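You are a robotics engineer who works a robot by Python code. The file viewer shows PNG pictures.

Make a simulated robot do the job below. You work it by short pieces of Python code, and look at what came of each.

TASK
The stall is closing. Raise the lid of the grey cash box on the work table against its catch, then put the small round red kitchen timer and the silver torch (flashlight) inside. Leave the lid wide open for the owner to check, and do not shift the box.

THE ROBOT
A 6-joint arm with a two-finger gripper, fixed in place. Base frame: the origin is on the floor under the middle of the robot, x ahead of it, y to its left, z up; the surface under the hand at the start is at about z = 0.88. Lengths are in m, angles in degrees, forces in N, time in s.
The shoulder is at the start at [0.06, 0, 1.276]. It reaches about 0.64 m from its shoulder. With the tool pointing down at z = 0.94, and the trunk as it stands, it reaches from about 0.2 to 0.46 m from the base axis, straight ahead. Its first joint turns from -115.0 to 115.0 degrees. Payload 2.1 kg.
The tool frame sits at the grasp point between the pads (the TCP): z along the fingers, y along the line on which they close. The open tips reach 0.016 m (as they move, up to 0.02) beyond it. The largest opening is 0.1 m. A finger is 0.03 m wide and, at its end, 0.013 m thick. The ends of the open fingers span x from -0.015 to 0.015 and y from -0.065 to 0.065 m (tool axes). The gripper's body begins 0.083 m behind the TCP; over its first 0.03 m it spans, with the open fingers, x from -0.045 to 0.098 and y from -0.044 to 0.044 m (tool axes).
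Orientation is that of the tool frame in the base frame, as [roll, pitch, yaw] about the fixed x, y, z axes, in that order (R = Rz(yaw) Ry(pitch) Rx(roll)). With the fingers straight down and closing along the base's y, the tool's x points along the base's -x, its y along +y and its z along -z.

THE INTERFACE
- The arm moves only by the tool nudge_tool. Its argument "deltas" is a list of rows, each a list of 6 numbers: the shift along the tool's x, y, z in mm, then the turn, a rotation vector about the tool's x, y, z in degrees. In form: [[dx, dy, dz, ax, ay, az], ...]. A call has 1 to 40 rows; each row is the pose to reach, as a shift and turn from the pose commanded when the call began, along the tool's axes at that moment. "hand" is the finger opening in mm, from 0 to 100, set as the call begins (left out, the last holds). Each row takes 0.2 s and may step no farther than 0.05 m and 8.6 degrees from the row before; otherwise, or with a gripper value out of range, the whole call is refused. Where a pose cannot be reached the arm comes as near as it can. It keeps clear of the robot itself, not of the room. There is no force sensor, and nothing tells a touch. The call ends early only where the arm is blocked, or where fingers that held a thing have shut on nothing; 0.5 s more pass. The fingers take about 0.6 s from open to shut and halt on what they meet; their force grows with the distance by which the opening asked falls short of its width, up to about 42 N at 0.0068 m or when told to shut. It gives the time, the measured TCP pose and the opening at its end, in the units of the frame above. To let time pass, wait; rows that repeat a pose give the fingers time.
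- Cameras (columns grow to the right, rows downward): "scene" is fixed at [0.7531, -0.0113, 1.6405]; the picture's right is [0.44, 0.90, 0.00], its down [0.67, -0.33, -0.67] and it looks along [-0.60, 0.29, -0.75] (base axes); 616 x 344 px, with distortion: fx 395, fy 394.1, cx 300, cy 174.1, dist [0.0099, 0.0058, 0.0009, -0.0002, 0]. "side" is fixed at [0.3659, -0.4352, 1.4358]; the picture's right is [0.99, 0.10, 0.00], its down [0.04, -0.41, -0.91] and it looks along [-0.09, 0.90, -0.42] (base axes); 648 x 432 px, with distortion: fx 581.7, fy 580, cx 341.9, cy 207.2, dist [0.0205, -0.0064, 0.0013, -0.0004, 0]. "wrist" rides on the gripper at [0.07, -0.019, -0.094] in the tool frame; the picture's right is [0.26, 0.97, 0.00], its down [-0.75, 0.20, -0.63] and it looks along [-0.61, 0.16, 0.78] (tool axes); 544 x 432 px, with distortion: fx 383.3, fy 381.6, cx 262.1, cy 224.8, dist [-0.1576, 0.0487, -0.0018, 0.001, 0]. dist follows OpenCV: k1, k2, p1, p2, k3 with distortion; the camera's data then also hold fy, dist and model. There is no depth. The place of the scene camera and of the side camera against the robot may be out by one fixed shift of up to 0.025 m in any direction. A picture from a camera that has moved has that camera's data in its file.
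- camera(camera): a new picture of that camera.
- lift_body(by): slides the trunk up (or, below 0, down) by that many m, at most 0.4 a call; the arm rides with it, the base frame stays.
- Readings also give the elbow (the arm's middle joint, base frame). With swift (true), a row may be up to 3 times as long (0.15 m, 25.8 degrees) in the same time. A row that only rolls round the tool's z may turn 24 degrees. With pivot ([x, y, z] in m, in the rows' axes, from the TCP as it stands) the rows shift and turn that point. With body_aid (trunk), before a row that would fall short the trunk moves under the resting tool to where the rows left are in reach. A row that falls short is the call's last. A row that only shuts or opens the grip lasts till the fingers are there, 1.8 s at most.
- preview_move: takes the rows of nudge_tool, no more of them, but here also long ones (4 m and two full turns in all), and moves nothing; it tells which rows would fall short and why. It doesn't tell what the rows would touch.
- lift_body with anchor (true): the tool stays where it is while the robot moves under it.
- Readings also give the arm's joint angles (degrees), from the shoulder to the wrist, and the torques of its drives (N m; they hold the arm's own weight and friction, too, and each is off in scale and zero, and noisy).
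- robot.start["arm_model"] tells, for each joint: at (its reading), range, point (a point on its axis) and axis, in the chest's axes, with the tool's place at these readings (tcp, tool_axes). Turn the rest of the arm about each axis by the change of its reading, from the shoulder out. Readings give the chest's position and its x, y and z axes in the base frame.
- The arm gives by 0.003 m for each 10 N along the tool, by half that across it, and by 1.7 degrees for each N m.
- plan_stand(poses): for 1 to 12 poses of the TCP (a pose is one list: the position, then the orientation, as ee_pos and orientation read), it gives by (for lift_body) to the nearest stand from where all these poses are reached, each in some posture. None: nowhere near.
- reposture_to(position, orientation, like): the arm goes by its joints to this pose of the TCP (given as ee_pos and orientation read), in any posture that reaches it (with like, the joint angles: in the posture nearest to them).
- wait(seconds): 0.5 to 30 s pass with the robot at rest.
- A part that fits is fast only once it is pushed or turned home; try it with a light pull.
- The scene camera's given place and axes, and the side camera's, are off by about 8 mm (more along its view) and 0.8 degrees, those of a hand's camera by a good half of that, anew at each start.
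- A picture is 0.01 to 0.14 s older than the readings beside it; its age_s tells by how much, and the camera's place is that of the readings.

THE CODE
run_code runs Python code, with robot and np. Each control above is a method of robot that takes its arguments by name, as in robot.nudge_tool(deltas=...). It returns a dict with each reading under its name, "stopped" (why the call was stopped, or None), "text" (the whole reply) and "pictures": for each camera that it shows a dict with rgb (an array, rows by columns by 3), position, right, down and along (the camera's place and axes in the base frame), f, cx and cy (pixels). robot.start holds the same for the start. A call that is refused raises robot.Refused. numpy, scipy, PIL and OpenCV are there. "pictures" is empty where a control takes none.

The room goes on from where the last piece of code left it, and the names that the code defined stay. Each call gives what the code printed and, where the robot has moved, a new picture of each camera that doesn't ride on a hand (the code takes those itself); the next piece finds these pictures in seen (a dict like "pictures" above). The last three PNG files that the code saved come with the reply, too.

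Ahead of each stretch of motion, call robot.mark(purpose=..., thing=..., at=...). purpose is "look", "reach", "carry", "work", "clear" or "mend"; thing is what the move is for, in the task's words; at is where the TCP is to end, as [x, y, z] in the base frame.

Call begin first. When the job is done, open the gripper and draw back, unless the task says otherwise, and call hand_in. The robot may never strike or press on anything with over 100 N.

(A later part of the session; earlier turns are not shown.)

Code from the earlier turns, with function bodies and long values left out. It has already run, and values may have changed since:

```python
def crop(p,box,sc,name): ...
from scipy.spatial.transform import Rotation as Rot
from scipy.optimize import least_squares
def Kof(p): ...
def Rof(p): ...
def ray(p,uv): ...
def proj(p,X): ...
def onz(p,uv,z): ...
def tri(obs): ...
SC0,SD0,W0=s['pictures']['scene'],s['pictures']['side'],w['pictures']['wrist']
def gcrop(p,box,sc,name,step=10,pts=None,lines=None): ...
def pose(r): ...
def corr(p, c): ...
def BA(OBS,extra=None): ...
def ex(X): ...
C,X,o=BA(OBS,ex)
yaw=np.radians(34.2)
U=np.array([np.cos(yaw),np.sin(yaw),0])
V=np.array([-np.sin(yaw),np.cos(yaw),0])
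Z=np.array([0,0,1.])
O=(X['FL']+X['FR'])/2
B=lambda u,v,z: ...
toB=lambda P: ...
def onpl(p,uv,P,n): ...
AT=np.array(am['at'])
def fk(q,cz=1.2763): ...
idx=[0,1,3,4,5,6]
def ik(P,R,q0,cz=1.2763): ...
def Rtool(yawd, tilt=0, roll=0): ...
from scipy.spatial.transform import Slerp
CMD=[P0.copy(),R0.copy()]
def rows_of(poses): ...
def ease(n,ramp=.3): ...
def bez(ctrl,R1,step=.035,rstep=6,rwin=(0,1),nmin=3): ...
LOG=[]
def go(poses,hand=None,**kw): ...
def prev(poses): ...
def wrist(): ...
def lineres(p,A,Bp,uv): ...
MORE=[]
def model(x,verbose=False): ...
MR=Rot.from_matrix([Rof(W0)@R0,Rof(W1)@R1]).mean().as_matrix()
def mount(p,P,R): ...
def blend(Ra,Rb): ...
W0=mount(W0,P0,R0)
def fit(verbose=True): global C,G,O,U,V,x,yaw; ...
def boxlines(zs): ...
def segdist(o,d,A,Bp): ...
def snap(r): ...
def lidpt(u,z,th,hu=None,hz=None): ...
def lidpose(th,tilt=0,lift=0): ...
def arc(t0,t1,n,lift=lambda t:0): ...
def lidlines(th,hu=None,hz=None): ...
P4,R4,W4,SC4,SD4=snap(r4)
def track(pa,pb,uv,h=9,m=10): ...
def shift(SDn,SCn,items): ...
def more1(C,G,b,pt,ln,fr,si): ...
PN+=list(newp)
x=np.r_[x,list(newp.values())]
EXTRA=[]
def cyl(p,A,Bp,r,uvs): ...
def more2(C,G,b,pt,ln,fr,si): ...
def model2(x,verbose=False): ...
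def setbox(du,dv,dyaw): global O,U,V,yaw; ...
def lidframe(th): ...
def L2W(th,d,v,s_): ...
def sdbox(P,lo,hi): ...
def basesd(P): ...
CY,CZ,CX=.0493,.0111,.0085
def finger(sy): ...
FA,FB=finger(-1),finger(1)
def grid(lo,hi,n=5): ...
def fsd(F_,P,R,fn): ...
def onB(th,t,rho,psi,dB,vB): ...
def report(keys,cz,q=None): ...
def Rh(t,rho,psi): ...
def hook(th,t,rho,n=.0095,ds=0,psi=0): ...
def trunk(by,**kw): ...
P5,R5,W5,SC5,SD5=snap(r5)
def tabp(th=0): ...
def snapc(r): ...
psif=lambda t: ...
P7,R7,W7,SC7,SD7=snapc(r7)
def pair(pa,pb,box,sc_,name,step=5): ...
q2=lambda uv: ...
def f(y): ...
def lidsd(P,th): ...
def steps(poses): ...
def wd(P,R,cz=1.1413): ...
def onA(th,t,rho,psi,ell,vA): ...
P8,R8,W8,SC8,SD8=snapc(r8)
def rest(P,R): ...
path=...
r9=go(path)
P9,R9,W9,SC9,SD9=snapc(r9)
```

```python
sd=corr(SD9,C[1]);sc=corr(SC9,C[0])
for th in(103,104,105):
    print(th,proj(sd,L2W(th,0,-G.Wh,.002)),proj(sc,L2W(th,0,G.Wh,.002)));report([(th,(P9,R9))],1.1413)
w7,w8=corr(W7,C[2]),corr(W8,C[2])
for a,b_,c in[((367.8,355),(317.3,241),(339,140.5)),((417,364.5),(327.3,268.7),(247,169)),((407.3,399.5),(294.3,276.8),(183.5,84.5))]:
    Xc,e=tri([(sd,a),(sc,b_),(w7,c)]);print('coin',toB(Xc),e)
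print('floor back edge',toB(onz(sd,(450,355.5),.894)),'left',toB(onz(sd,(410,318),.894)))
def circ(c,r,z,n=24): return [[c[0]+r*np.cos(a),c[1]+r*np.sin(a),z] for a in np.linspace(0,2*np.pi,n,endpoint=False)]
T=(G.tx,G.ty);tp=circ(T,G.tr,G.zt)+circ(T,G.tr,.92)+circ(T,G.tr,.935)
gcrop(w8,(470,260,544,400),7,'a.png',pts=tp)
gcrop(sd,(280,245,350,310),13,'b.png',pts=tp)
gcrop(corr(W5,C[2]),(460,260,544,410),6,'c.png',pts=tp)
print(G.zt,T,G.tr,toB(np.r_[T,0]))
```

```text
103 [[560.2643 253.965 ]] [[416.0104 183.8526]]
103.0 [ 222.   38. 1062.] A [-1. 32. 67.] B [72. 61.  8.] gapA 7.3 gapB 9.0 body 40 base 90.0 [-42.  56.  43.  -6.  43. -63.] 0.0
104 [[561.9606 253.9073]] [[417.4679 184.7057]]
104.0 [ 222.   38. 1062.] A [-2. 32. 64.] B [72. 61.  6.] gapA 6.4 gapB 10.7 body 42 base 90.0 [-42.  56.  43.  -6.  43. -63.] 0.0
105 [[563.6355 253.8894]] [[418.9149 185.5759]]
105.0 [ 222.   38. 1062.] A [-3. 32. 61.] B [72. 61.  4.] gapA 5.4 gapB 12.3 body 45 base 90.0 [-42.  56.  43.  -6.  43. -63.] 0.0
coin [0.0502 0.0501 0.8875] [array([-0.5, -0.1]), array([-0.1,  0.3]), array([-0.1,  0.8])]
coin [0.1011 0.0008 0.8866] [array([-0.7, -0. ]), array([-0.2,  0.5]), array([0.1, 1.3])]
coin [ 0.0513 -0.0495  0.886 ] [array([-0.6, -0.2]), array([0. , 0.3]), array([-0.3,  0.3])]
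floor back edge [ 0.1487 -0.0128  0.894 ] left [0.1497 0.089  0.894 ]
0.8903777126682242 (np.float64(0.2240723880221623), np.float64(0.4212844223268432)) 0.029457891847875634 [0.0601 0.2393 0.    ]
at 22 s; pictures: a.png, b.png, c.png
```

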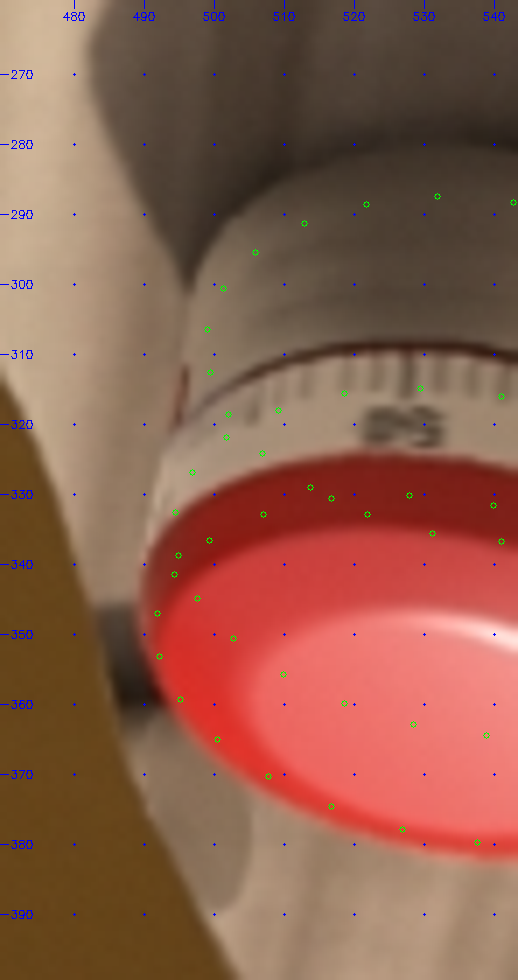

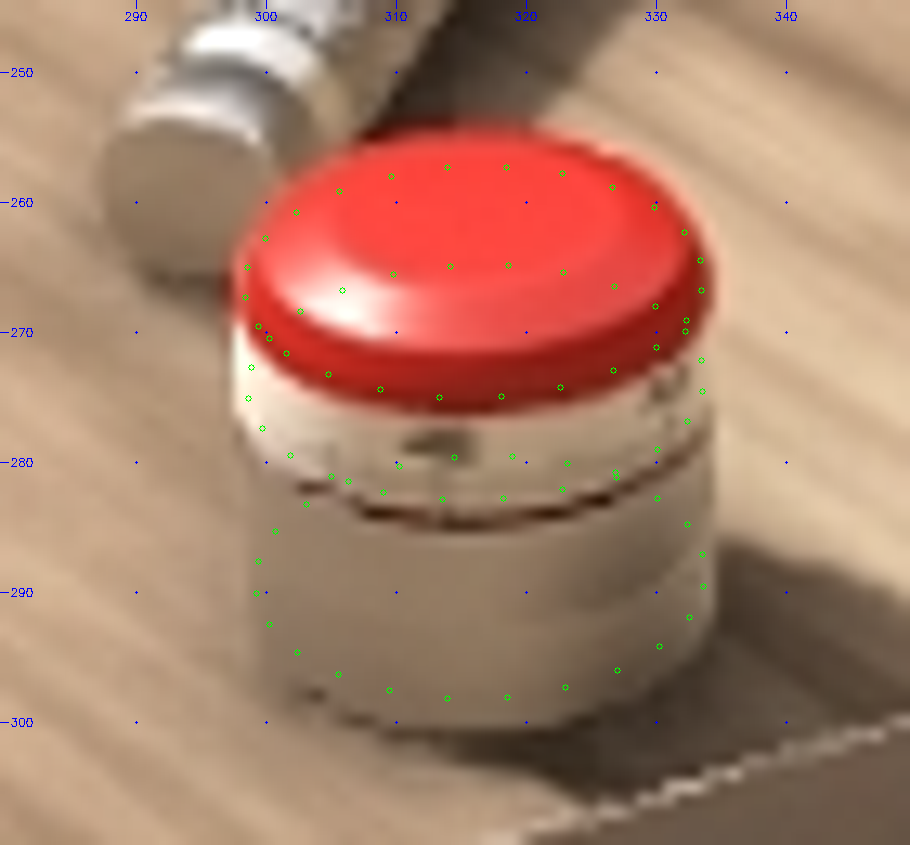

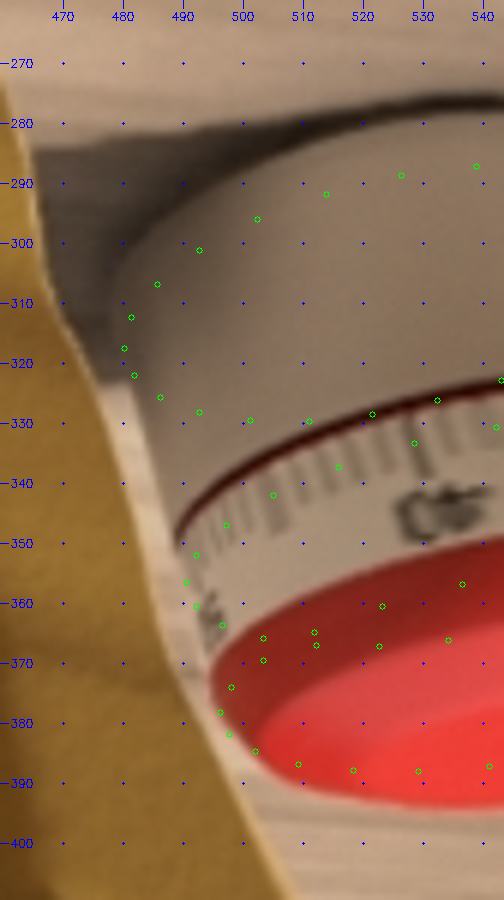

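```python
newp=dict(ztab=.884,zring=.916,zred=.932,zc=.887,c1x=0,c1y=0,c2x=0,c2y=0,c3x=0,c3y=0)
for i,(a,v) in enumerate([(.05,.05),(.101,0),(.051,-.05)]): newp[f'c{i+1}x'],newp[f'c{i+1}y']=B(a,v,0)[:2]
PN+=list(newp);x=np.r_[x,list(newp.values())]
def more2(C,G,b,pt,ln,fr,si):
    sc,sd,w0,w4,w5,w7,w8=[corr(p,C[i]) for p,i in[(SC0,0),(SD0,1),(W0,2),(W4,2),(W5,2),(W7,2),(W8,2)]]
    A=np.array([G.ax,G.ay,G.ztab+G.r1]);Bq=np.array([G.bx,G.by,G.ztab+G.r2+.001])
    pt('tail',sd,A,(293.8,259.5),.7);pt('tail',w0,A,(415,83),1.5);pt('tail',sc,A,(373.5,160),1.5)
    pt('head',sc,Bq,(432.5,148.5),1.5);pt('head',sd,Bq,(322.3,220),1)
    pt('corner',w0,[G.cx,G.cy,G.ztab],(281,352.5));pt('corner',w4,[G.cx,G.cy,G.ztab],(179,363))
    for Pc,uvs in[([G.c1x,G.c1y,G.zc],((367.8,355),(317.3,241),(339,140.5))),([G.c2x,G.c2y,G.zc],((417,364.5),(327.3,268.7),(247,169))),([G.c3x,G.c3y,G.zc],((407.3,399.5),(294.3,276.8),(183.5,84.5)))]:
        for p,uv in zip((sd,sc,w7),uvs): pt('coin',p,Pc,uv,.8)
    T0=np.array([G.tx,G.ty,G.ztab]);T1=T0+[0,0,.05]
    ring=lambda p,z,uvs:[(np.linalg.norm(onz(p,uv,z)[:2]-T0[:2])-G.tr)*700 for uv in uvs]
    EXTRA[:]=cyl(w0,A,Bq,G.r1,[(440,84.5),(470,106.5),(430,106),(465,129.5)])+cyl(sc,A,Bq,G.r1,[(385,152.3),(400,149.5),(385,163.5),(400,160.3)])+cyl(sd,A,Bq,G.r1,[(297,240.5),(316,241.5)])\
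      +cyl(w0,A,Bq,G.r2,[(505,121),(485,148.5)])+cyl(sc,A,Bq,G.r2,[(427,141.3),(428,157)])+cyl(w8,A,Bq,G.r2,[(388,369),(388,405)])\
      +cyl(sd,T0,T1,G.tr,[(297.3,268),(334.2,266)])+cyl(sc,T0,T1,G.tr,[(347.2,174),(372.5,176)])+cyl(w0,T0,T1,G.tr,[(317,117),(370.3,110)])\
      +ring(w5,G.ztab+.001,[(500,285),(520,279.5),(540,278)])+ring(w8,G.ztab+.001,[(510,286),(530,280)])+ring(sd,G.ztab+.001,[(317,300.5)])\
      +ring(w5,G.zring,[(500,336.3),(520,328),(540,323.5)])+ring(w8,G.zring,[(500,316),(510,311),(527,308.5),(540,309.3)])+ring(sd,G.zring,[(316,284.6)])\
      +ring(w5,G.zred,[(500,364),(520,354.5),(540,349)])+ring(w8,G.zred,[(500,331),(527,324.3)])+ring(sd,G.zred,[(315,276.2)])
MORE[:]=[more1,more2]
fit();O_start,yaw_start=O.copy(),yaw;setbox(.0063,.0006,-.4)
```

```text
tip sd0 [-0.4  0.4]; tip sd1 [-0.1 -0.1]; tip sc0 [-0.   0.3]; tip sc1 [ 0.2 -0.7]; tip sd0 [-0.  -0.2]; tip sd1 [-0.3  0. ]; tip sc0 [ 0.1 -0. ]; tip sc1 [ 0.2 -0. ]; pad1 [ 0.  -0.2]; pad1 [ 0.5 -0.5]; pad1 [0.1 0.2]; pad1 [0.1 0.4]; pad0 [ 0.2 -0.4]; pad0 [-0.2  0.3]; pad0 [-0.   0.1]; hA [ 0.2 -0.8]; hB [-0.4  0.7]; hA [0.2 0.1]; hB [-0.5  0.3]; hA [ 0.2 -0.5]; hB [-0.1  1. ]; hA [-2.3  3.2]; hB [0.3 3.3]; lock [-0.1 -0.2]; lock [ 1.1 -0.3]; lock [0.1 0.3]; timer [0.2 0. ]; timer [-0.2  0.2]; timer [-0.2  0.4]; sw [-0.1  0.1]; sw [-0.5  0.3]; sw [0.1 0.4]; seamF sd [ 0.2 -0.1 -0.5 -0.2]; seamF w1 [-0.4 -0.9  0.1 -0.6 -0.2 -0.1]; botF sd [-0.6 -0.2 -1.5]; botF w1 [ 0.2  0.5  0.1  0.2 -0.2]; botF w0 [1.5 0.8 1.4]; edgeF w1 [ 0.5 -0.1  0.5 -0.3  0.3 -0.3  0.3]; edgeF w0 [-0.7 -1.  -0.8]; edgeF sd [ 0.3  0.1 -0.2]; seamR sd [ 0.4 -0.3]; edgeR sd [0.6 0. ]; botR sd [ 0.2 -0.2]; botR sc [-0.1  0.2]; BL [ 0.9 -0.4]; BL [0.3 0.3]; BL [0.7 0.5]; BL [-0.5 -0.3]; FL [-0. -0.]; FL [-1.7 -0.1]; FL [ 0.1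 -0.5]; FL [ 1.7 -0.1]; BR [0.6 0.3]; BR [0.4 1.6]; BR [-0.1 -0.2]; FR [-0.8 -0.7]; FR [ 0.  -0.4]; hinge [ 0.3 -0.2  0.  -0.1]; tabroot [-0.6  0.6]; tabroot [-1.5 -0.1]; tabroot sd [0.2 0.4]; tabroot sd [-0.3  0.7]; tabroot w0 [0.6 0.4]; tabfront w1 [-0.  -0.4  0.9]; tabfront w0 [-0.   0.7]; tabend [0.2 0.2]; lock2 [1.3 0.1]; lock3 [ 0.  -0.3]; bot2 [-1.4 -1.2 -0.9 -0.6]; seam2 [1.9 2.5 1.9 2.1]; edge2 [ 0.1 -0.1 -0.6]; tr2 [0.2 0.8]; tr2 [ 0.4 -0.5]; tf2 [ 0.  -0.8  0.1]; bot3 [0.2 0.6 0.4 1. ]; h4 [-0.6 -4.3]; h4 [-1.5 -3.6]; tip4 [0.3 0.1]; tip4 [ 0.7 -0.4]; tail [ 0.1 -0.1]; tail [-0.2 -0.5]; tail [0.3 0.4]; head [-1.8 -0.1]; head [ 0.5 -0.8]; corner [-0.2  1. ]; corner [ 0.3 -0.4]; coin [-0.1  0.3]; coin [0.2 0.2]; coin [0. 0.]; coin [-0.5  0.3]; coin [-0.2  0.4]; coin [-0.   0.3]; coin [-0.3  0. ]; coin [0.2 0. ]; coin [-0.1  0.1]; [-0.1 -1.3 -0.3  0.3  0.2 -0.1 -0.  -0.   1.1  0.3  0.8 -0.3 -0.2 -0.1  0.5 -0.   0.8  0.5 -0.2  0.4 -0.2 -0.5  0.6  0.1 -0.1 -0.7 -0.2 -0.8 -0.3 -0.3 -0.2
  0.3  0.3  0.2  0.4  0.4 -0.4 -0.2  0.3 -0.4  0.2  0.2]

44.20585500571541
[[ 0.0162 -0.0174  0.0212  0.0055 -0.001  -0.0051]
 [-0.0131 -0.0077  0.0227 -0.0047  0.0066  0.0011]
 [ 0.      0.0036  0.006  -0.0059 -0.0003  0.0028]]
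{'ox': (0.3026, 0.0005), 'oy': (0.1848, 0.0006), 'yaw': (0.5973, 0.0023), 'D': (0.1632, 0.001), 'Wh': (0.1227, 0.0006), 'zt': (0.8913, 0.0012), 'zs': (0.9309, 0.0011), 'ze': (0.9563, 0.001), 'tw': (0.0341, 0.0003), 'td': (0.0078, 0.0005), 'tz1': (0.9428, 0.001), 'tz0': (0.9367, 0.0012), 'lu': (-0.003, 0.0007), 'lz': (0.9125, 0.0015), 'hz': (0.9629, 0.0012), 'hv': (0.0539, 0.0005), 'pw': (0.0104, 0.0003), 'py1': (0.0371, 0.0005), 'pz1': (-0.0205, 0.001), 'py0': (0.0427, 0.0007), 'pz0': (-0.0217, 0.0011), 'hu': (0.1674, 0.0012), 'hgz': (0.9309, 0.0015), 'tx': (0.2254, 0.0005), 'ty': (0.4218, 0.0008), 'tz': (0.9417, 0.0021), 'sx': (0.1847, 0.0012), 'sy': (0.5874, 0.0024), 'sz': (0.9144, 0.0028), 'ax': (0.1728, 0.0009), 'ay': (0.5022, 0.0017), 'bx': (0.2064, 0.0012), 'by': (0.6579, 0.0046), 'r1': (0.0141, 0.0005), 'r2': (0.0211, 0.0005), 'cx': (0.7989, 0.0032), 'cy': (0.5206, 0.0023), 'tr': (0.0298, 0.0005), 'ztab': (0.8818, 0.0012), 'zring': (0.9151, 0.0011), 'zred': (0.931, 0.0011), 'zc': (0.8849, 0.001), 'c1x': (0.3226, 0.0007), 'c1y': (0.2595, 0.0008), 'c2x': (0.3923, 0.0009), 'c2y': (0.2461, 0.0008), 'c3x': (0.3787, 0.0009), 'c3y': (0.1766, 0.0007)}
at 22 s; pictures: none, as the robot has not moved
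```

```python
TH=105
def wallsd(P):
    Q=(P-O)@np.array([U,V,Z]).T;z0,z1=G.ztab,.933
    return np.min([sdbox(Q,[0,-G.Wh,z0],[.007,G.Wh,z1]),sdbox(Q,[G.D-.007,-G.Wh,z0],[G.D,G.Wh,z1]),sdbox(Q,[0,-G.Wh,z0],[G.D,-G.Wh+.007,z1]),sdbox(Q,[0,G.Wh-.007,z0],[G.D,G.Wh,z1])],axis=0)
TC=np.array([G.tx,G.ty,G.ztab])
def timersd(P):
    q=np.c_[np.linalg.norm(P[:,:2]-TC[:2],axis=1)-.03,P[:,2]-TC[2]-.06];return np.linalg.norm(np.maximum(q,0),axis=1)+np.minimum(q.max(axis=1),0)
CAMH=np.array([.068,-.019,-.094])+grid([-.018,-.015,-.03],[.018,.015,0])@MR
BODY=np.r_[grid([-.024,-.044,-.12],[.024,.044,-.076],7),grid([-.047,-.015,-.13],[-.02,.015,-.08]),np.array(circ((0,0),.044,-.108)+circ((0,0),.044,-.13)),CAMH]
def fingers_at(wd_):
    out=[];al=np.radians((wd_-.058)*430)
    for sy in(-1,1):
        c=np.array([0,sy*(wd_/2+.0065+.012*np.tan(al)),.0122]);e=np.array([0,-sy*np.sin(al),-np.cos(al)]);n=np.cross([1,0,0],e)
        out.append((np.array([c+[xx,0,0] for xx in np.linspace(-CX,CX,9)]),np.array([c+l*e+[xx,0,0]+yy*n for l in np.arange(0,.08,.002) for xx in(-.0105,0,.0105) for yy in(-.0065,.0065)])))
    return out
def check(poses,wd_,held=None,cz=1.1413,q=None,timer=True):
    q=np.array(LOG[-1]['joint angles']) if q is None else q;Fs=fingers_at(wd_)
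    fns=dict(lid=lambda Q:lidsd(Q,TH),wall=wallsd,table=lambda Q:Q[:,2]-G.ztab)
    if timer: fns['timer']=timersd
    for P,R in poses:
        q,e=ik(P,R,q,cz);s_=''
        for k,fn in fns.items():
            s_+=' %s f%.0f b%.0f'%(k,1e3*min(fsd(F_,P,R,fn) for F_ in Fs),1e3*fn(P+BODY@R.T).min())+('' if held is None else ' h%.0f'%(1e3*fn(P+held@R.T).min()))
        print((toB(P)*1000).round(0),s_,q[idx].round(0),round(e,1))
    return q
Pt=np.array([G.tx,G.ty,.910]);Rt=Rtool(70,15)
Pc,Rc=CMD
path=bez([Pc-Rc[:,2]*.10+[0,0,.015],B(.07,.12,1.10),Pt-Rt[:,2]*.17,Pt-Rt[:,2]*.10,Pt],Rt,step=.036,rstep=6.5,rwin=(.05,.8))
check(path,.082);prev(path)
Rp=Rtool(np.degrees(yaw)+6,15);check([(B(.114,.048,.914),Rp)],.074,timer=False,q=AT)
ax=np.array([G.bx-G.ax,G.by-G.ay,0]);ax/=np.linalg.norm(ax);ty=np.degrees(np.arctan2(ax[1],ax[0]))
Pf=np.array([G.ax,G.ay,.907])+.06*ax;q=check([(Pf,Rtool(ty,50))],.055,timer=False,q=AT)
for yy in(90,85,80): check([(B(.048,-.033,.911),Rtool(np.degrees(yaw)+yy,50))],.045,timer=False,q=[-20,60,0,60,30,50,-60])
```

```text
[ 219.   39. 1066.]  lid f6 b46 wall f90 b164 table f138 b214 timer f203 b225 [-42.  54.  46.  -6.  42. -62.] 0.0
[ 209.   40. 1079.]  lid f9 b62 wall f100 b178 table f150 b226 timer f202 b231 [-42.  49.  52.  -6.  41. -61.] 0.0
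[ 191.   45. 1094.]  lid f8 b85 wall f115 b199 table f166 b243 timer f198 b238 [-43.  43.  58.  -7.  43. -58.] 0.0
[ 166.   57. 1106.]  lid f13 b108 wall f130 b217 table f180 b258 timer f187 b240 [-46.  37.  64.  -8.  45. -52.] 0.0
[ 140.   76. 1109.]  lid f31 b125 wall f136 b219 table f185 b266 timer f170 b237 [-49.  33.  69.  -9.  48. -44.] 0.0
[ 115.   99. 1105.]  lid f47 b134 wall f133 b216 table f185 b267 timer f151 b230 [-53.  31.  72. -10.  50. -36.] 0.0
[  93.  123. 1096.]  lid f65 b138 wall f130 b212 table f179 b263 timer f133 b221 [-57.  30.  74.  -9.  53. -28.] 0.0
[  75.  147. 1083.]  lid f79 b141 wall f128 b206 table f169 b255 timer f116 b208 [-60.  31.  74.  -7.  54. -20.] 0.0
[  60.  171. 1065.]  lid f92 b143 wall f120 b190 table f155 b240 timer f98 b192 [-63.  34.  74.  -5.  54. -13.] 0.0
[  50.  194. 1042.]  lid f102 b146 wall f97 b170 table f135 b218 timer f77 b172 [-66.  38.  73.  -3.  53.  -8.] 0.0
[  46.  212. 1014.]  lid f107 b145 wall f76 b144 table f110 b192 timer f54 b145 [-67.  43.  71.  -1.  50.  -4.] 0.0
[ 48. 224. 983.]  lid f106 b139 wall f62 b114 table f81 b161 timer f28 b114 [-68.  49.  69.   1.  47.  -3.] 0.0
[ 52. 232. 954.]  lid f102 b133 wall f60 b86 table f52 b132 timer f13 b83 [-68.  55.  66.   1.  45.  -2.] 0.0
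[ 57. 236. 930.]  lid f103 b127 wall f64 b65 table f28 b109 timer f9 b59 [-68.  60.  62.   1.  43.  -2.] 0.0
[ 60. 238. 915.]  lid f106 b123 wall f66 b53 table f13 b93 timer f6 b43 [-68.  64.  59.   1.  42.  -2.] 0.0
[ 61. 239. 910.]  lid f107 b122 wall f67 b49 table f8 b88 timer f5 b38 [-68.  65.  58.   1.  42.  -2.] 0.0
16 every row is in reach
[114.  48. 914.]  lid f58 b65 wall f15 b41 table f12 b92 [-43.  57.  73.  -2.  35.   5.] 0.0
[106. 377. 907.]  lid f199 b186 wall f185 b124 table f4 b15 [-77.  85.  38.   3.   8.  -4.] 0.0
[ 48. -33. 911.]  lid f85 b78 wall f1 b8 table f8 b19 [  -7.   82.   44.   43.   85. -133.] 0.0
[ 48. -33. 911.]  lid f88 b84 wall f-2 b9 table f8 b19 [  -6.   76.   56.   46.   78. -135.] 0.0
[ 48. -33. 911.]  lid f93 b91 wall f-3 b8 table f8 b19 [  -5.   72.   65.   50.   72. -138.] 0.0
at 22 s; pictures: scene, side
```

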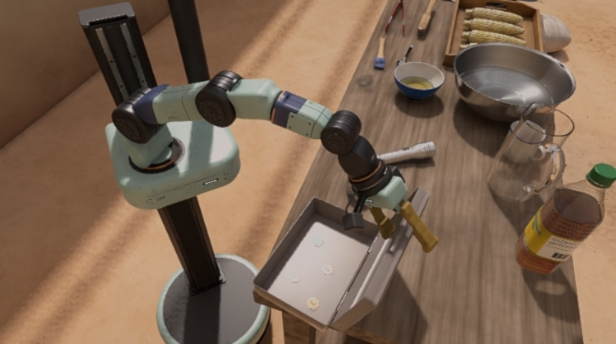

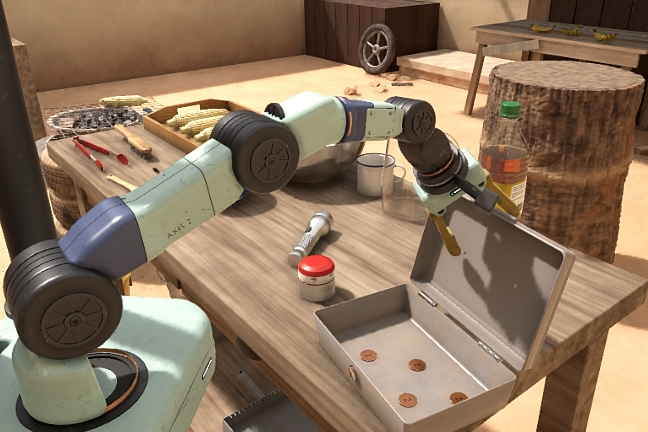

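```python
path=bez([Pc-Rc[:,2]*.09+[0,0,.028],B(.07,.12,1.095),Pt-Rt[:,2]*.16,Pt-Rt[:,2]*.10,Pt],Rt,step=.036,rstep=6.5,rwin=(.05,.8))
def dense(poses,k=4):
    a=[tuple(CMD)]+list(poses);out=[]
    for i in range(len(poses)):
        sl=Slerp([0,1],Rot.from_matrix([a[i][1],a[i+1][1]]))
        out+=[(a[i][0]*(1-f)+a[i+1][0]*f,sl(f).as_matrix()) for f in np.arange(1,k+1)/k]
    return out
m=min(fsd(F_,P,R,lambda Q:lidsd(Q,TH)) for P,R in dense(path[:6]) for F_ in fingers_at(.082));print(m)
assert m>.004
robot.mark(purpose='reach',thing='small round red kitchen timer',at=list(map(float,Pt)))
r10=go(path,hand=88)
P10,R10,W10,SC10,SD10=snapc(r10)
tp=circ(TC,G.tr,G.ztab)+circ(TC,G.tr,G.zring)+circ(TC,G.tr,G.zred)
gcrop(corr(W10,C[2]),(0,0,544,432),2.4,'a.png',step=20,pts=tp+[[G.ax,G.ay,G.ztab+G.r1]])
gcrop(corr(SD10,C[1]),(260,170,600,432),4,'b.png',lines=boxlines([G.zs])+lidlines(105))
```

```text
0.0055524980812017635
t: 25.8
ee_pos: [0.2258, 0.4228, 0.9102]
orientation: [179.8, 15.3, -110.0]
gripper_width: 0.0885
joint angles: [-68.2, 64.7, 0.0, 58.4, 1.1, 41.7, -2.6]
joint torques: [-0.83, -7.45, 0.51, -3.35, 0.08, -0.3, 0.01]
elbow: [0.1403, 0.1941, 1.2089]
joints allow a turn about the tool's z of: [170.0, -170.0]
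trunk travel left (down, up): [-0.776, 0.214]
chest position: [-0.0005, -0.0001, 1.1399]
chest axes: [[1.0, 0.0, 0.0], [0.0, 1.0, -0.0003], [0.0, 0.0003, 1.0]]
stopped None | meas-cmd mm (box axes) [0.9161 0.6125 0.2   ] deg [-0.2    -0.3    -0.0005] box [0.0624 0.2399 0.9102]
at 26 s; pictures: scene, side, a.png, b.png
```

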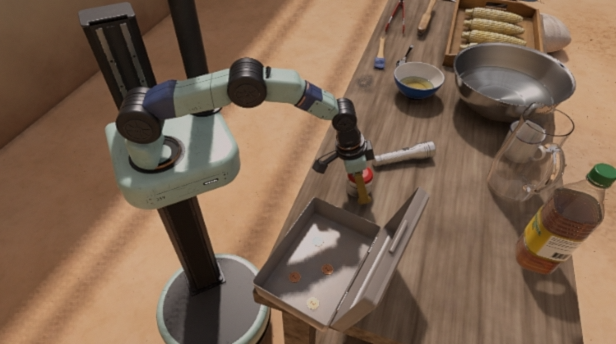

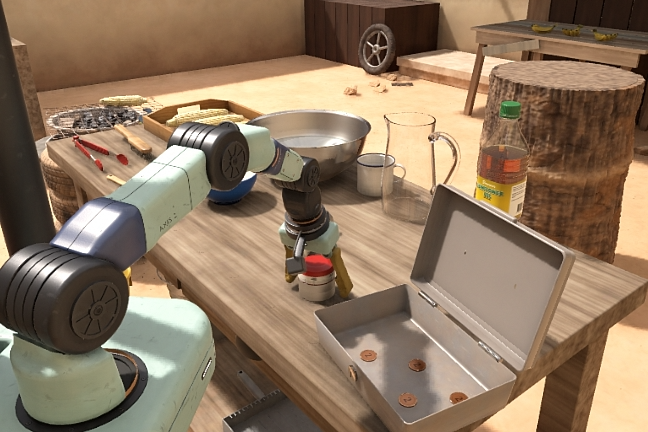

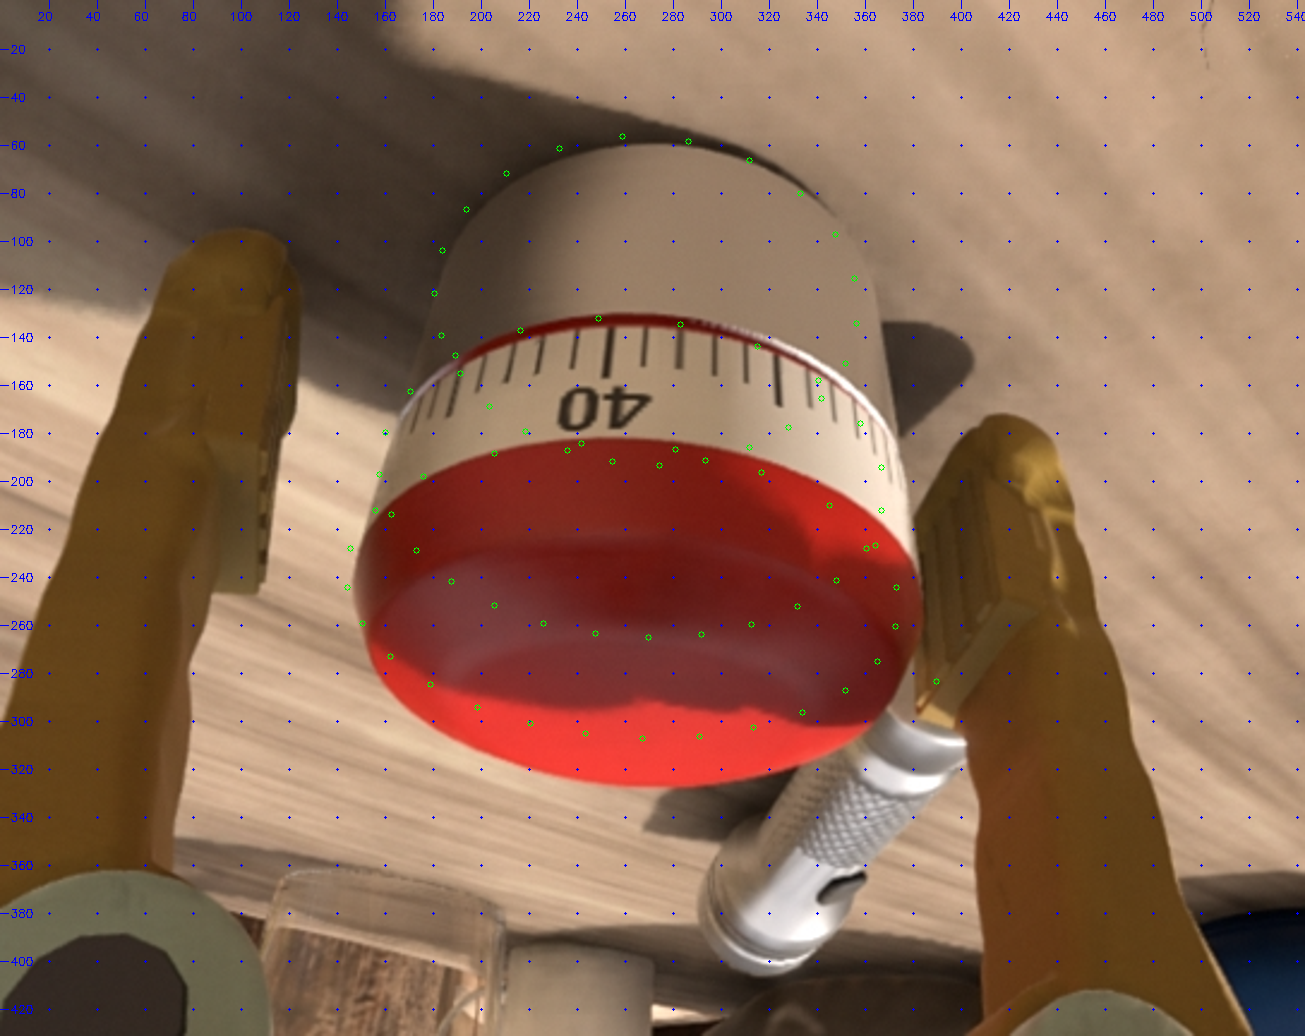

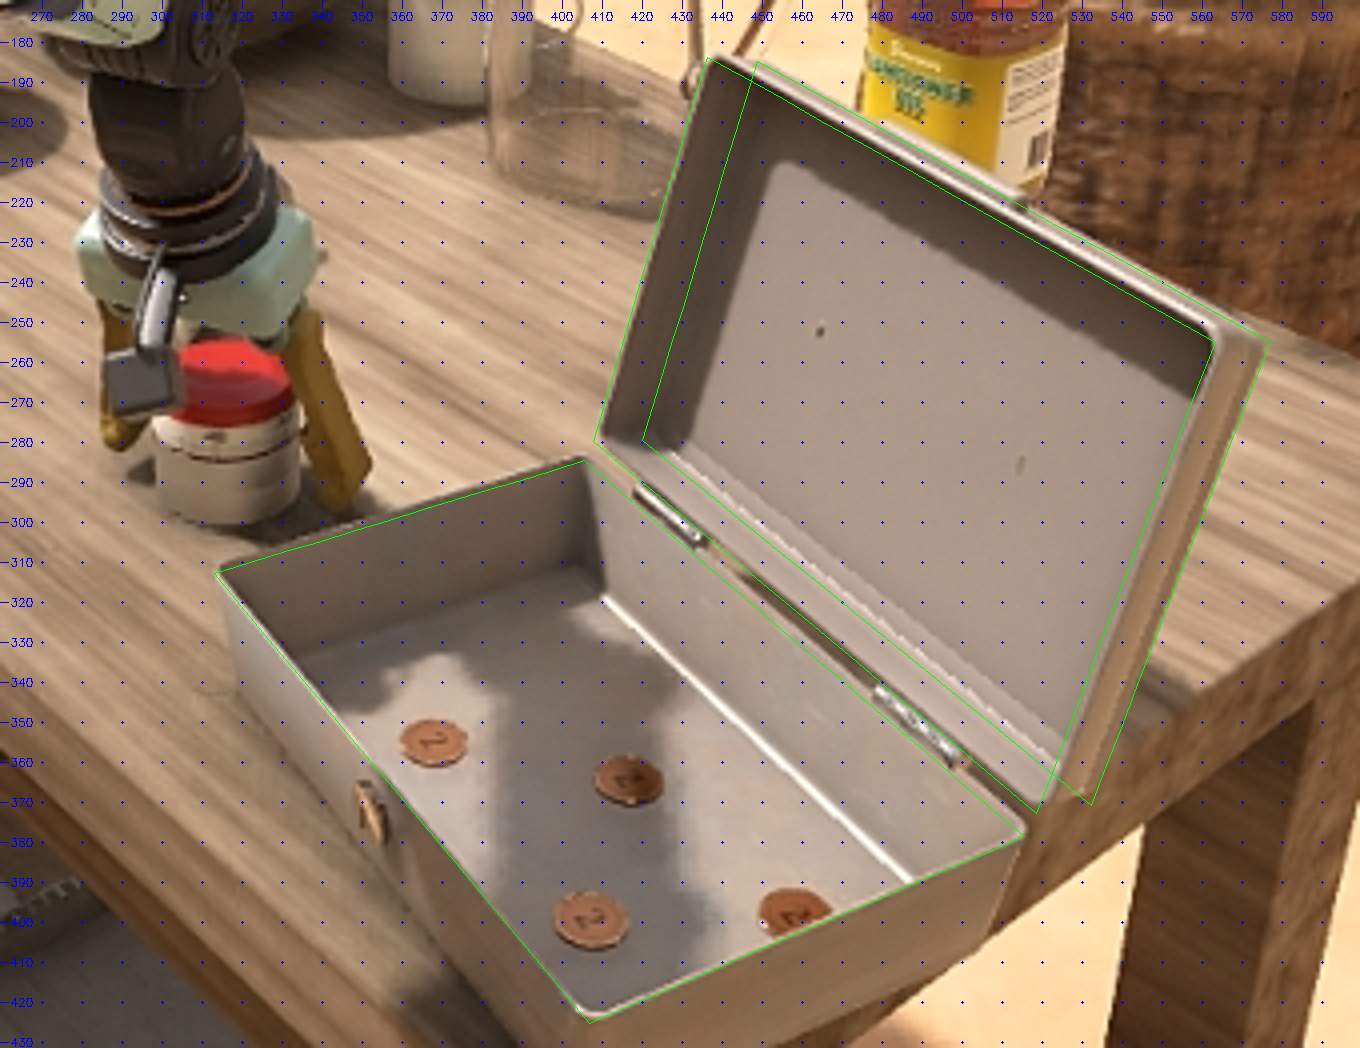

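```python
Pt2=Pt+Rt[:,1]*.002
r11=go([(Pt2,Rt)],hand=54.5)
assert .055<r11['gripper_width']<.066
held=(np.array(circ(Pt2,.03,G.ztab)+circ(Pt2,.03,G.ztab+.03)+circ(Pt2,.03,G.ztab+.056))-Pt2)@Rt
Pp=B(.117,.052,.9135);Rp=Rtool(np.degrees(yaw)+6,15)
path=bez([Pt2+[0,0,.11],Pt2+[0,0,.115]-.025*V,Pp+[0,0,.11]-.018*U,Pp+[0,0,.10]-.01*U,Pp],Rp,step=.036,rwin=(.15,.8))
check(path,.06,held,timer=False)
m=min(min(wallsd(P+held@R.T).min(),lidsd(P+held@R.T,TH).min()) for P,R in dense(path));print(m)
```

```text
t: 26.9
ee_pos: [0.2254, 0.4234, 0.9099]
orientation: [179.8, 15.3, -110.0]
gripper_width: 0.0632
joint angles: [-68.5, 64.8, 0.0, 57.8, 1.0, 42.2, -2.2]
joint torques: [-1.14, -7.5, 0.54, -3.48, 0.04, -0.4, -0.03]
elbow: [0.1362, 0.1947, 1.2053]
joints allow a turn about the tool's z of: [170.0, -170.0]
trunk travel left (down, up): [-0.776, 0.214]
chest position: [-0.0006, -0.0001, 1.1399]
chest axes: [[1.0, 0.0, 0.0001], [0.0, 1.0, -0.0002], [-0.0001, 0.0002, 1.0]]
stopped None | meas-cmd mm (box axes) [ 2.0984 -0.2808 -0.1   ] deg [-0.2    -0.3    -0.0005] box [0.0624 0.2406 0.9099]
[ 60. 241. 917.]  lid f118 b125 h131 wall f74 b55 h88 table f14 b95 h7 [-69.  64.  58.   0.  43.  -2.] 0.0
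[ 60. 240. 935.]  lid f116 b128 h130 wall f76 b71 h87 table f33 b113 h25 [-69.  61.  58.   0.  46.  -2.] 0.0
[ 61. 236. 963.]  lid f113 b131 h127 wall f75 b96 h83 table f60 b141 h53 [-68.  57.  59.   1.  49.  -2.] 0.0
[ 63. 220. 991.]  lid f105 b127 h116 wall f71 b121 h74 table f88 b169 h81 [-66.  52.  61.   0.  52.  -0.] 0.0
[  69.  192. 1007.]  lid f89 b117 h99 wall f63 b136 h61 table f105 b185 h97 [-63.  47.  65.  -0.  53.   2.] 0.0
[  76.  161. 1014.]  lid f77 b110 h80 wall f61 b142 h53 table f112 b192 h104 [-59.  44.  69.  -1.  52.   3.] 0.0
[  84.  128. 1014.]  lid f75 b98 h66 wall f65 b142 h53 table f112 b193 h104 [-55.  42.  72.  -1.  51.   5.] 0.0
[  93.   97. 1009.]  lid f80 b90 h58 wall f56 b136 h48 table f107 b187 h99 [-51.  42.  74.  -2.  49.   6.] 0.0
[102.  70. 994.]  lid f65 b82 h58 wall f41 b121 h36 table f91 b172 h84 [-47.  45.  74.  -2.  47.   6.] 0.0
[110.  55. 966.]  lid f54 b80 h49 wall f25 b93 h17 table f64 b144 h56 [-44.  49.  73.  -2.  42.   6.] 0.0
[114.  52. 939.]  lid f50 b72 h45 wall f19 b66 h12 table f36 b117 h29 [-44.  54.  72.  -2.  39.   5.] 0.0
[116.  52. 920.]  lid f54 b65 h44 wall f18 b48 h10 table f18 b98 h10 [-44.  57.  71.  -2.  37.   5.] 0.0
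[117.  52. 914.]  lid f56 b62 h43 wall f18 b41 h9 table f11 b92 h3 [-44.  58.  71.  -2.  36.   5.] 0.0
0.009322386338656424
at 27 s; pictures: scene, side
```

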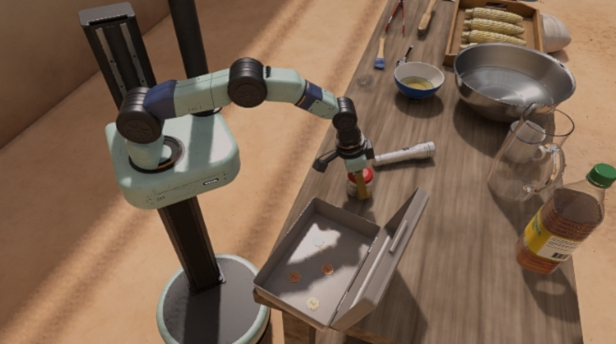

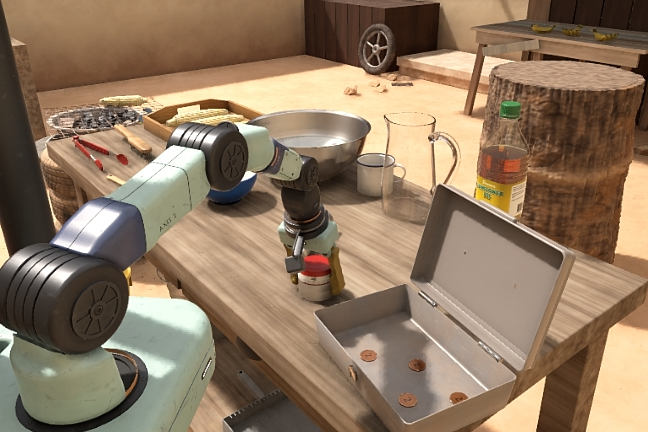

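```python
W11=wrist()
Pp=B(.116,.051,.9135)
path=bez([Pt2+[0,0,.095],Pt2+[0,0,.10]-.03*V,Pp+[0,0,.095]-.018*U,Pp+[0,0,.09]-.01*U,Pp],Rp,step=.034,rwin=(.15,.8))
m=min(min(wallsd(P+held@R.T).min(),lidsd(P+held@R.T,TH).min(),min(fsd(F_,P,R,wallsd) for F_ in fingers_at(.063))) for P,R in dense(path));print(m);assert m>.008
robot.mark(purpose='carry',thing='small round red kitchen timer',at=list(map(float,Pp)))
r12=go(path)
P12,R12,W12,SC12,SD12=snapc(r12)
pair(W11,W12,(0,0,544,432),1.4,'a.png',step=40)
gcrop(corr(SD12,C[1]),(290,200,560,432),5,'b.png',lines=boxlines([G.zs]))
gcrop(W10,(270,280,420,420),7,'c.png')
```

```text
0.01032238633865637
t: 29.9
ee_pos: [0.3749, 0.2957, 0.9143]
orientation: [179.8, 15.4, -140.2]
gripper_width: 0.0632
joint angles: [-43.5, 57.5, 0.0, 72.3, -1.5, 34.8, 4.8]
joint torques: [-0.18, -7.16, 0.37, -2.54, 0.11, -0.1, -0.1]
elbow: [0.2039, 0.1386, 1.2348]
joints allow a turn about the tool's z of: [160.0, -170.0]
trunk travel left (down, up): [-0.776, 0.214]
chest position: [-0.0008, -0.0005, 1.14]
chest axes: [[1.0, 0.0, 0.0003], [0.0, 1.0, 0.0001], [-0.0003, -0.0001, 1.0]]
stopped None | meas-cmd mm (box axes) [-0.5179  0.307   0.8   ] deg [-0.194  -0.4     0.0212] box [0.1155 0.0513 0.9143]
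at 30 s; pictures: scene, side, a.png, b.png, c.png
```

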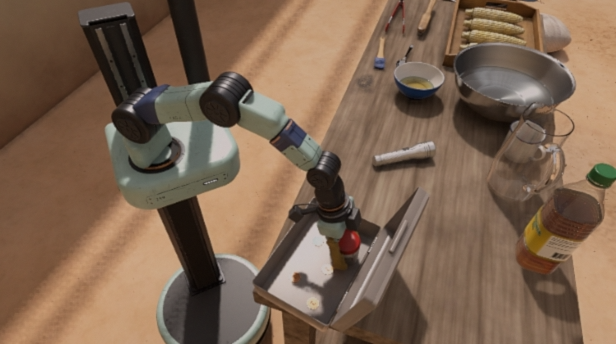

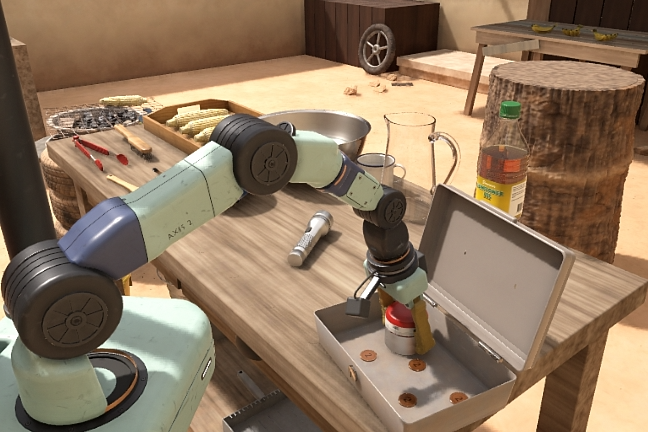

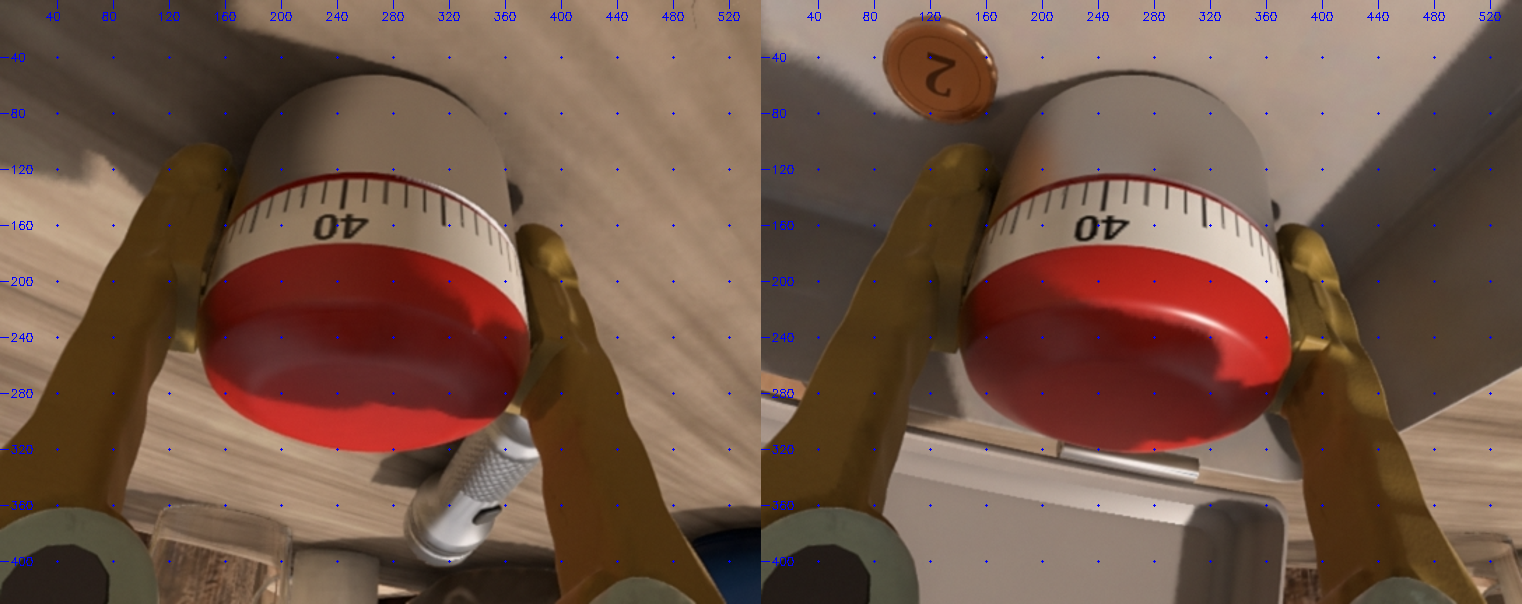

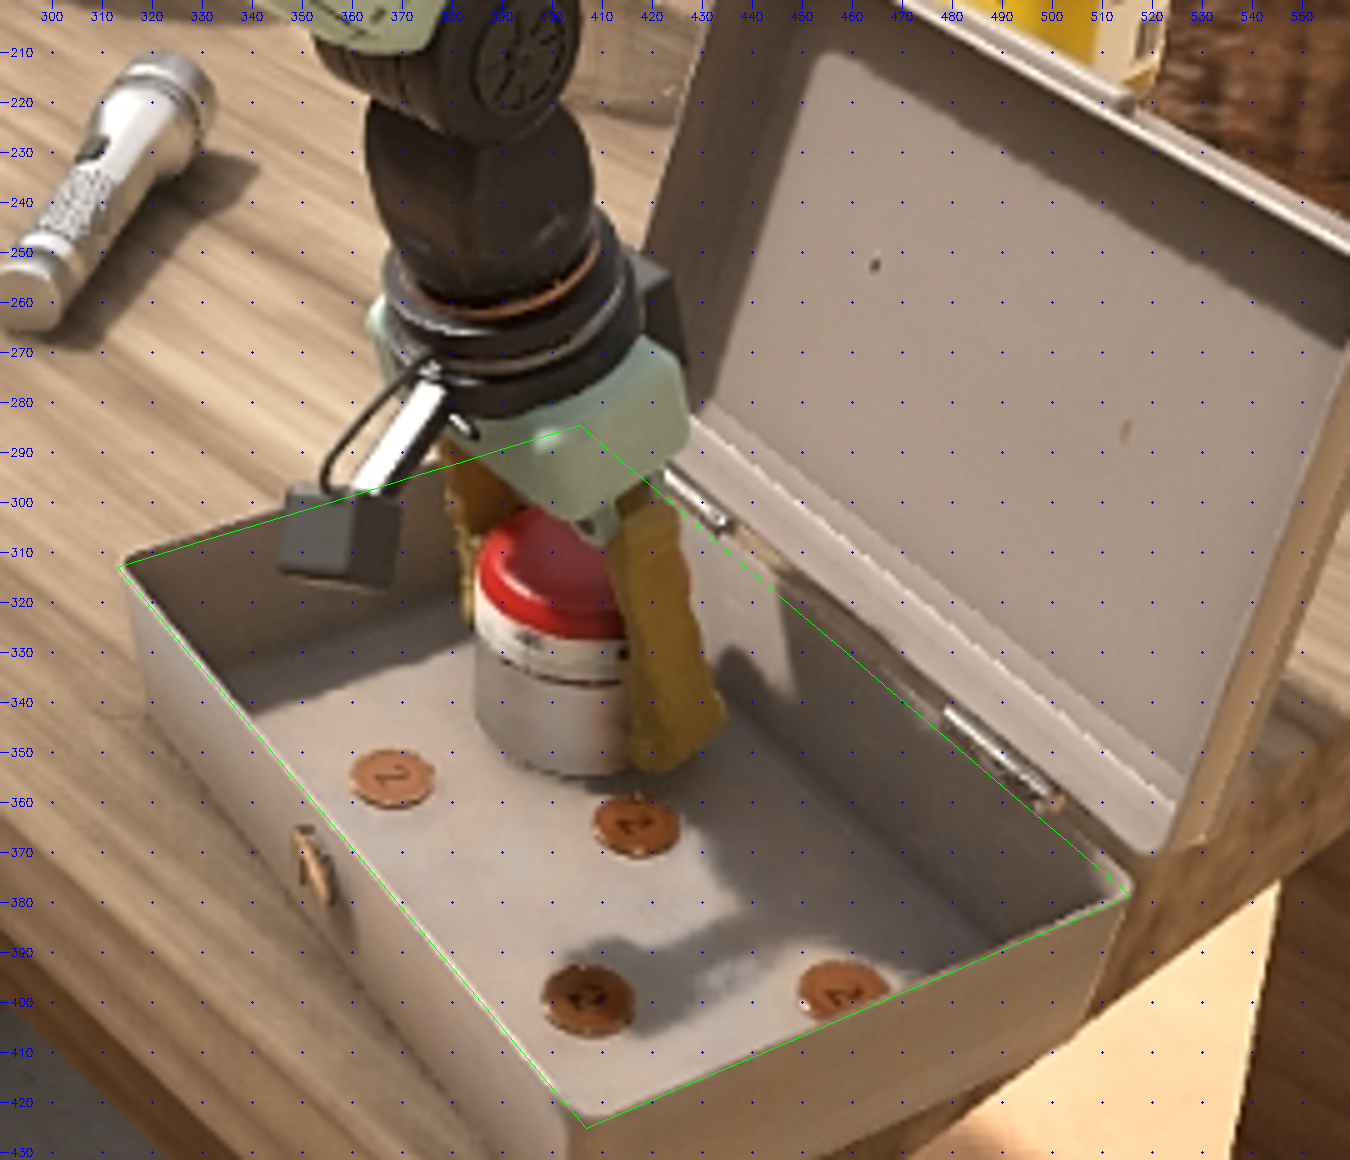

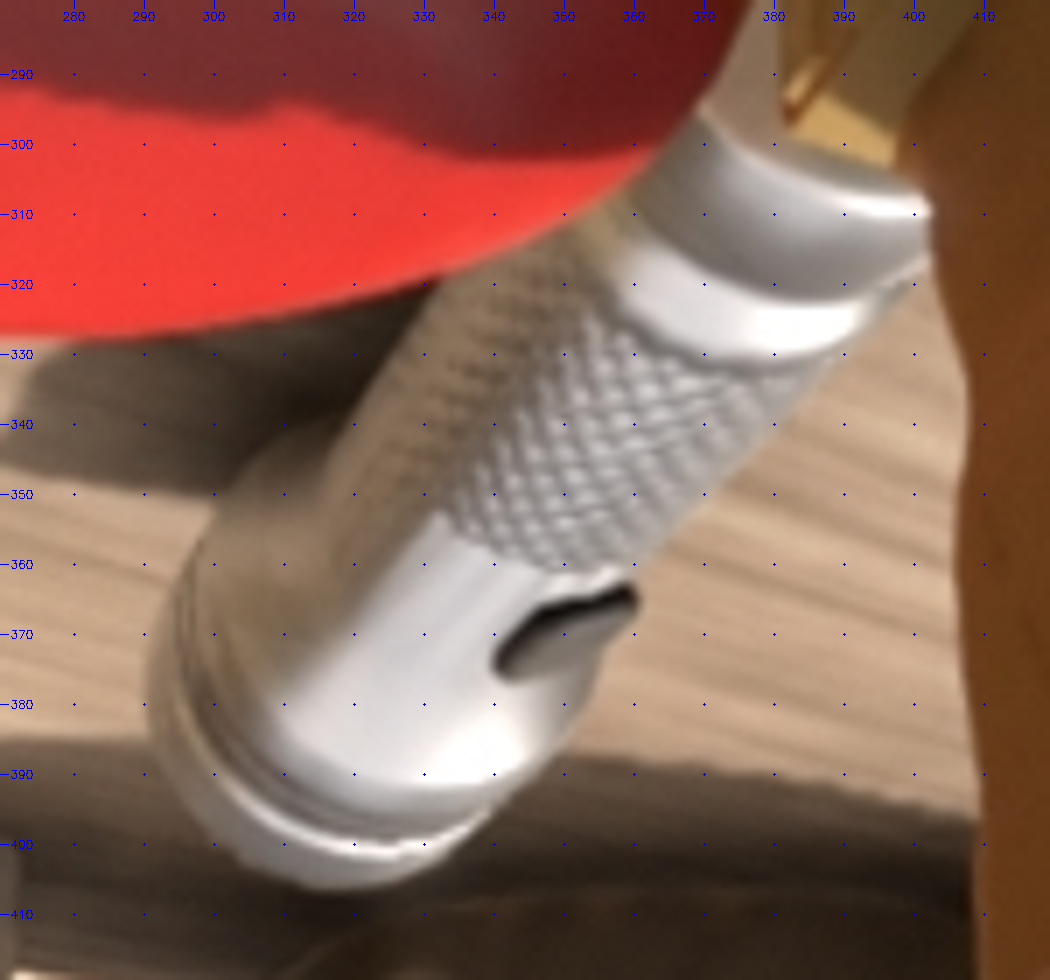

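```python
w10=corr(W10,C[2]);sc,sd,w0,w8=corr(SC0,C[0]),corr(SD0,C[1]),corr(W0,C[2]),corr(W8,C[2])
def f(y):
    A=np.array([y[0],y[1],G.ztab+y[4]+.0007]);Bq=np.array([y[2],y[3],G.ztab+y[5]+.001])
    return np.r_[proj(sd,A)[0]-(294,259.7),proj(w0,A)[0]-(415,83),proj(sc,A)[0]-(373.5,160),proj(sc,Bq)[0]-(432.5,148.5),proj(sd,Bq)[0]-(322.3,220),
      .5*np.array(cyl(w10,A,Bq,y[4],[(328,326),(318,343),(385,334),(365,355)])),.5*np.array(cyl(w10,A,Bq,y[5],[(296,360),(343,391.5)])),
      cyl(w0,A,Bq,y[4],[(440,84.5),(470,106.5),(430,106),(465,129.5)]),cyl(sc,A,Bq,y[4],[(385,152.3),(400,149.5),(385,163.5),(400,160.3)]),cyl(w8,A,Bq,y[5],[(388,369),(388,405)])]
o=least_squares(f,[G.ax,G.ay,G.bx,G.by,G.r1,G.r2],x_scale=.001);print(o.x,o.fun.round(1))
TA=np.array([o.x[0],o.x[1],G.ztab+o.x[4]+.0007]);TB=np.array([o.x[2],o.x[3],G.ztab+o.x[5]+.001])
ax=TB-TA;ax[2]=0;TL=np.linalg.norm(ax);ax/=TL;ty=np.degrees(np.arctan2(ax[1],ax[0]));print(TL,ty)
TC=np.r_[Pp[:2],G.ztab+.003]
Pf=np.r_[TA[:2],.907]+.059*ax;Rf=Rtool(ty,49.5)
Pc,Rc=CMD
path=bez([Pc-Rc[:,2]*.10,Pc+[0,0,.125]-.03*U+.03*V,Pf+[0,0,.085]-.06*ax,Pf+[0,0,.06]-.012*ax,Pf],Rf,step=.038,rwin=(.1,1))
q=check(path,.073);prev(path)
```

```text
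[0.1729 0.5021 0.2065 0.6597 0.014  0.0213] [-0.1 -0.6 -0.2 -0.3  0.3  0.3 -1.2 -0.3  0.7 -1.2 -0.  -0.4  0.3  0.5 -0.7  0.7  0.1 -1.2 -0.3  0.4  0.2 -0.2  0.1  0.1  0.5 -0.3]
0.16113552271899498 77.9430415390161
[115.  51. 919.]  lid f54 b66 wall f13 b46 table f17 b97 timer f4 b44 [-44.  57.  72.  -2.  36.   5.] 0.0
[110.  51. 934.]  lid f52 b74 wall f13 b61 table f32 b113 timer f5 b60 [-44.  53.  75.  -2.  37.   5.] 0.0
[104.  56. 958.]  lid f55 b83 wall f13 b85 table f55 b136 timer f2 b84 [-45.  48.  77.  -2.  39.   6.] 0.0
[ 97.  72. 983.]  lid f68 b91 wall f29 b106 table f80 b157 timer f17 b108 [-47.  43.  81.  -1.  39.   6.] 0.0
[ 90. 102. 997.]  lid f83 b99 wall f49 b117 table f94 b167 timer f31 b120 [-51.  39.  84.  -1.  37.   8.] 0.0
[  86.  135. 1003.]  lid f69 b104 wall f53 b117 table f99 b167 timer f39 b125 [-56.  38.  86.  -2.  33.   9.] 0.0
[  84.  169. 1004.]  lid f66 b115 wall f48 b111 table f99 b161 timer f58 b129 [-60.  38.  87.  -3.  28.  10.] 0.0
[  82.  203. 1001.]  lid f76 b121 wall f58 b102 table f96 b151 timer f85 b135 [-64.  40.  87.  -4.  23.  11.] 0.0
[ 82. 237. 996.]  lid f98 b132 wall f81 b94 table f90 b138 timer f115 b144 [-68.  43.  86.  -5.  18.  13.] 0.0
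[ 83. 270. 988.]  lid f124 b147 wall f110 b91 table f83 b122 timer f147 b151 [-71.  47.  83.  -8.  13.  14.] 0.0
[ 85. 303. 978.]  lid f151 b165 wall f139 b89 table f74 b105 timer f176 b159 [-74.  52.  77. -11.   9.  16.] 0.0
[ 89. 333. 965.]  lid f176 b178 wall f160 b98 table f61 b85 timer f198 b167 [-76.  60.  69. -13.   7.  16.] 0.0
[ 95. 358. 947.]  lid f193 b187 wall f174 b110 table f44 b62 timer f215 b176 [-77.  68.  59.  -9.   6.  11.] 0.0
[101. 371. 927.]  lid f198 b186 wall f182 b119 table f24 b39 timer f223 b181 [-77.  77.  48.  -2.   7.   3.] 0.0
[104. 375. 912.]  lid f199 b185 wall f184 b122 table f10 b22 timer f226 b181 [-77.  82.  40.   3.   8.  -3.] 0.0
[105. 376. 907.]  lid f199 b186 wall f184 b123 table f4 b16 timer f226 b181 [-77.  85.  38.   4.   8.  -4.] 0.0
16 every row is in reach
at 30 s; pictures: scene, side
```

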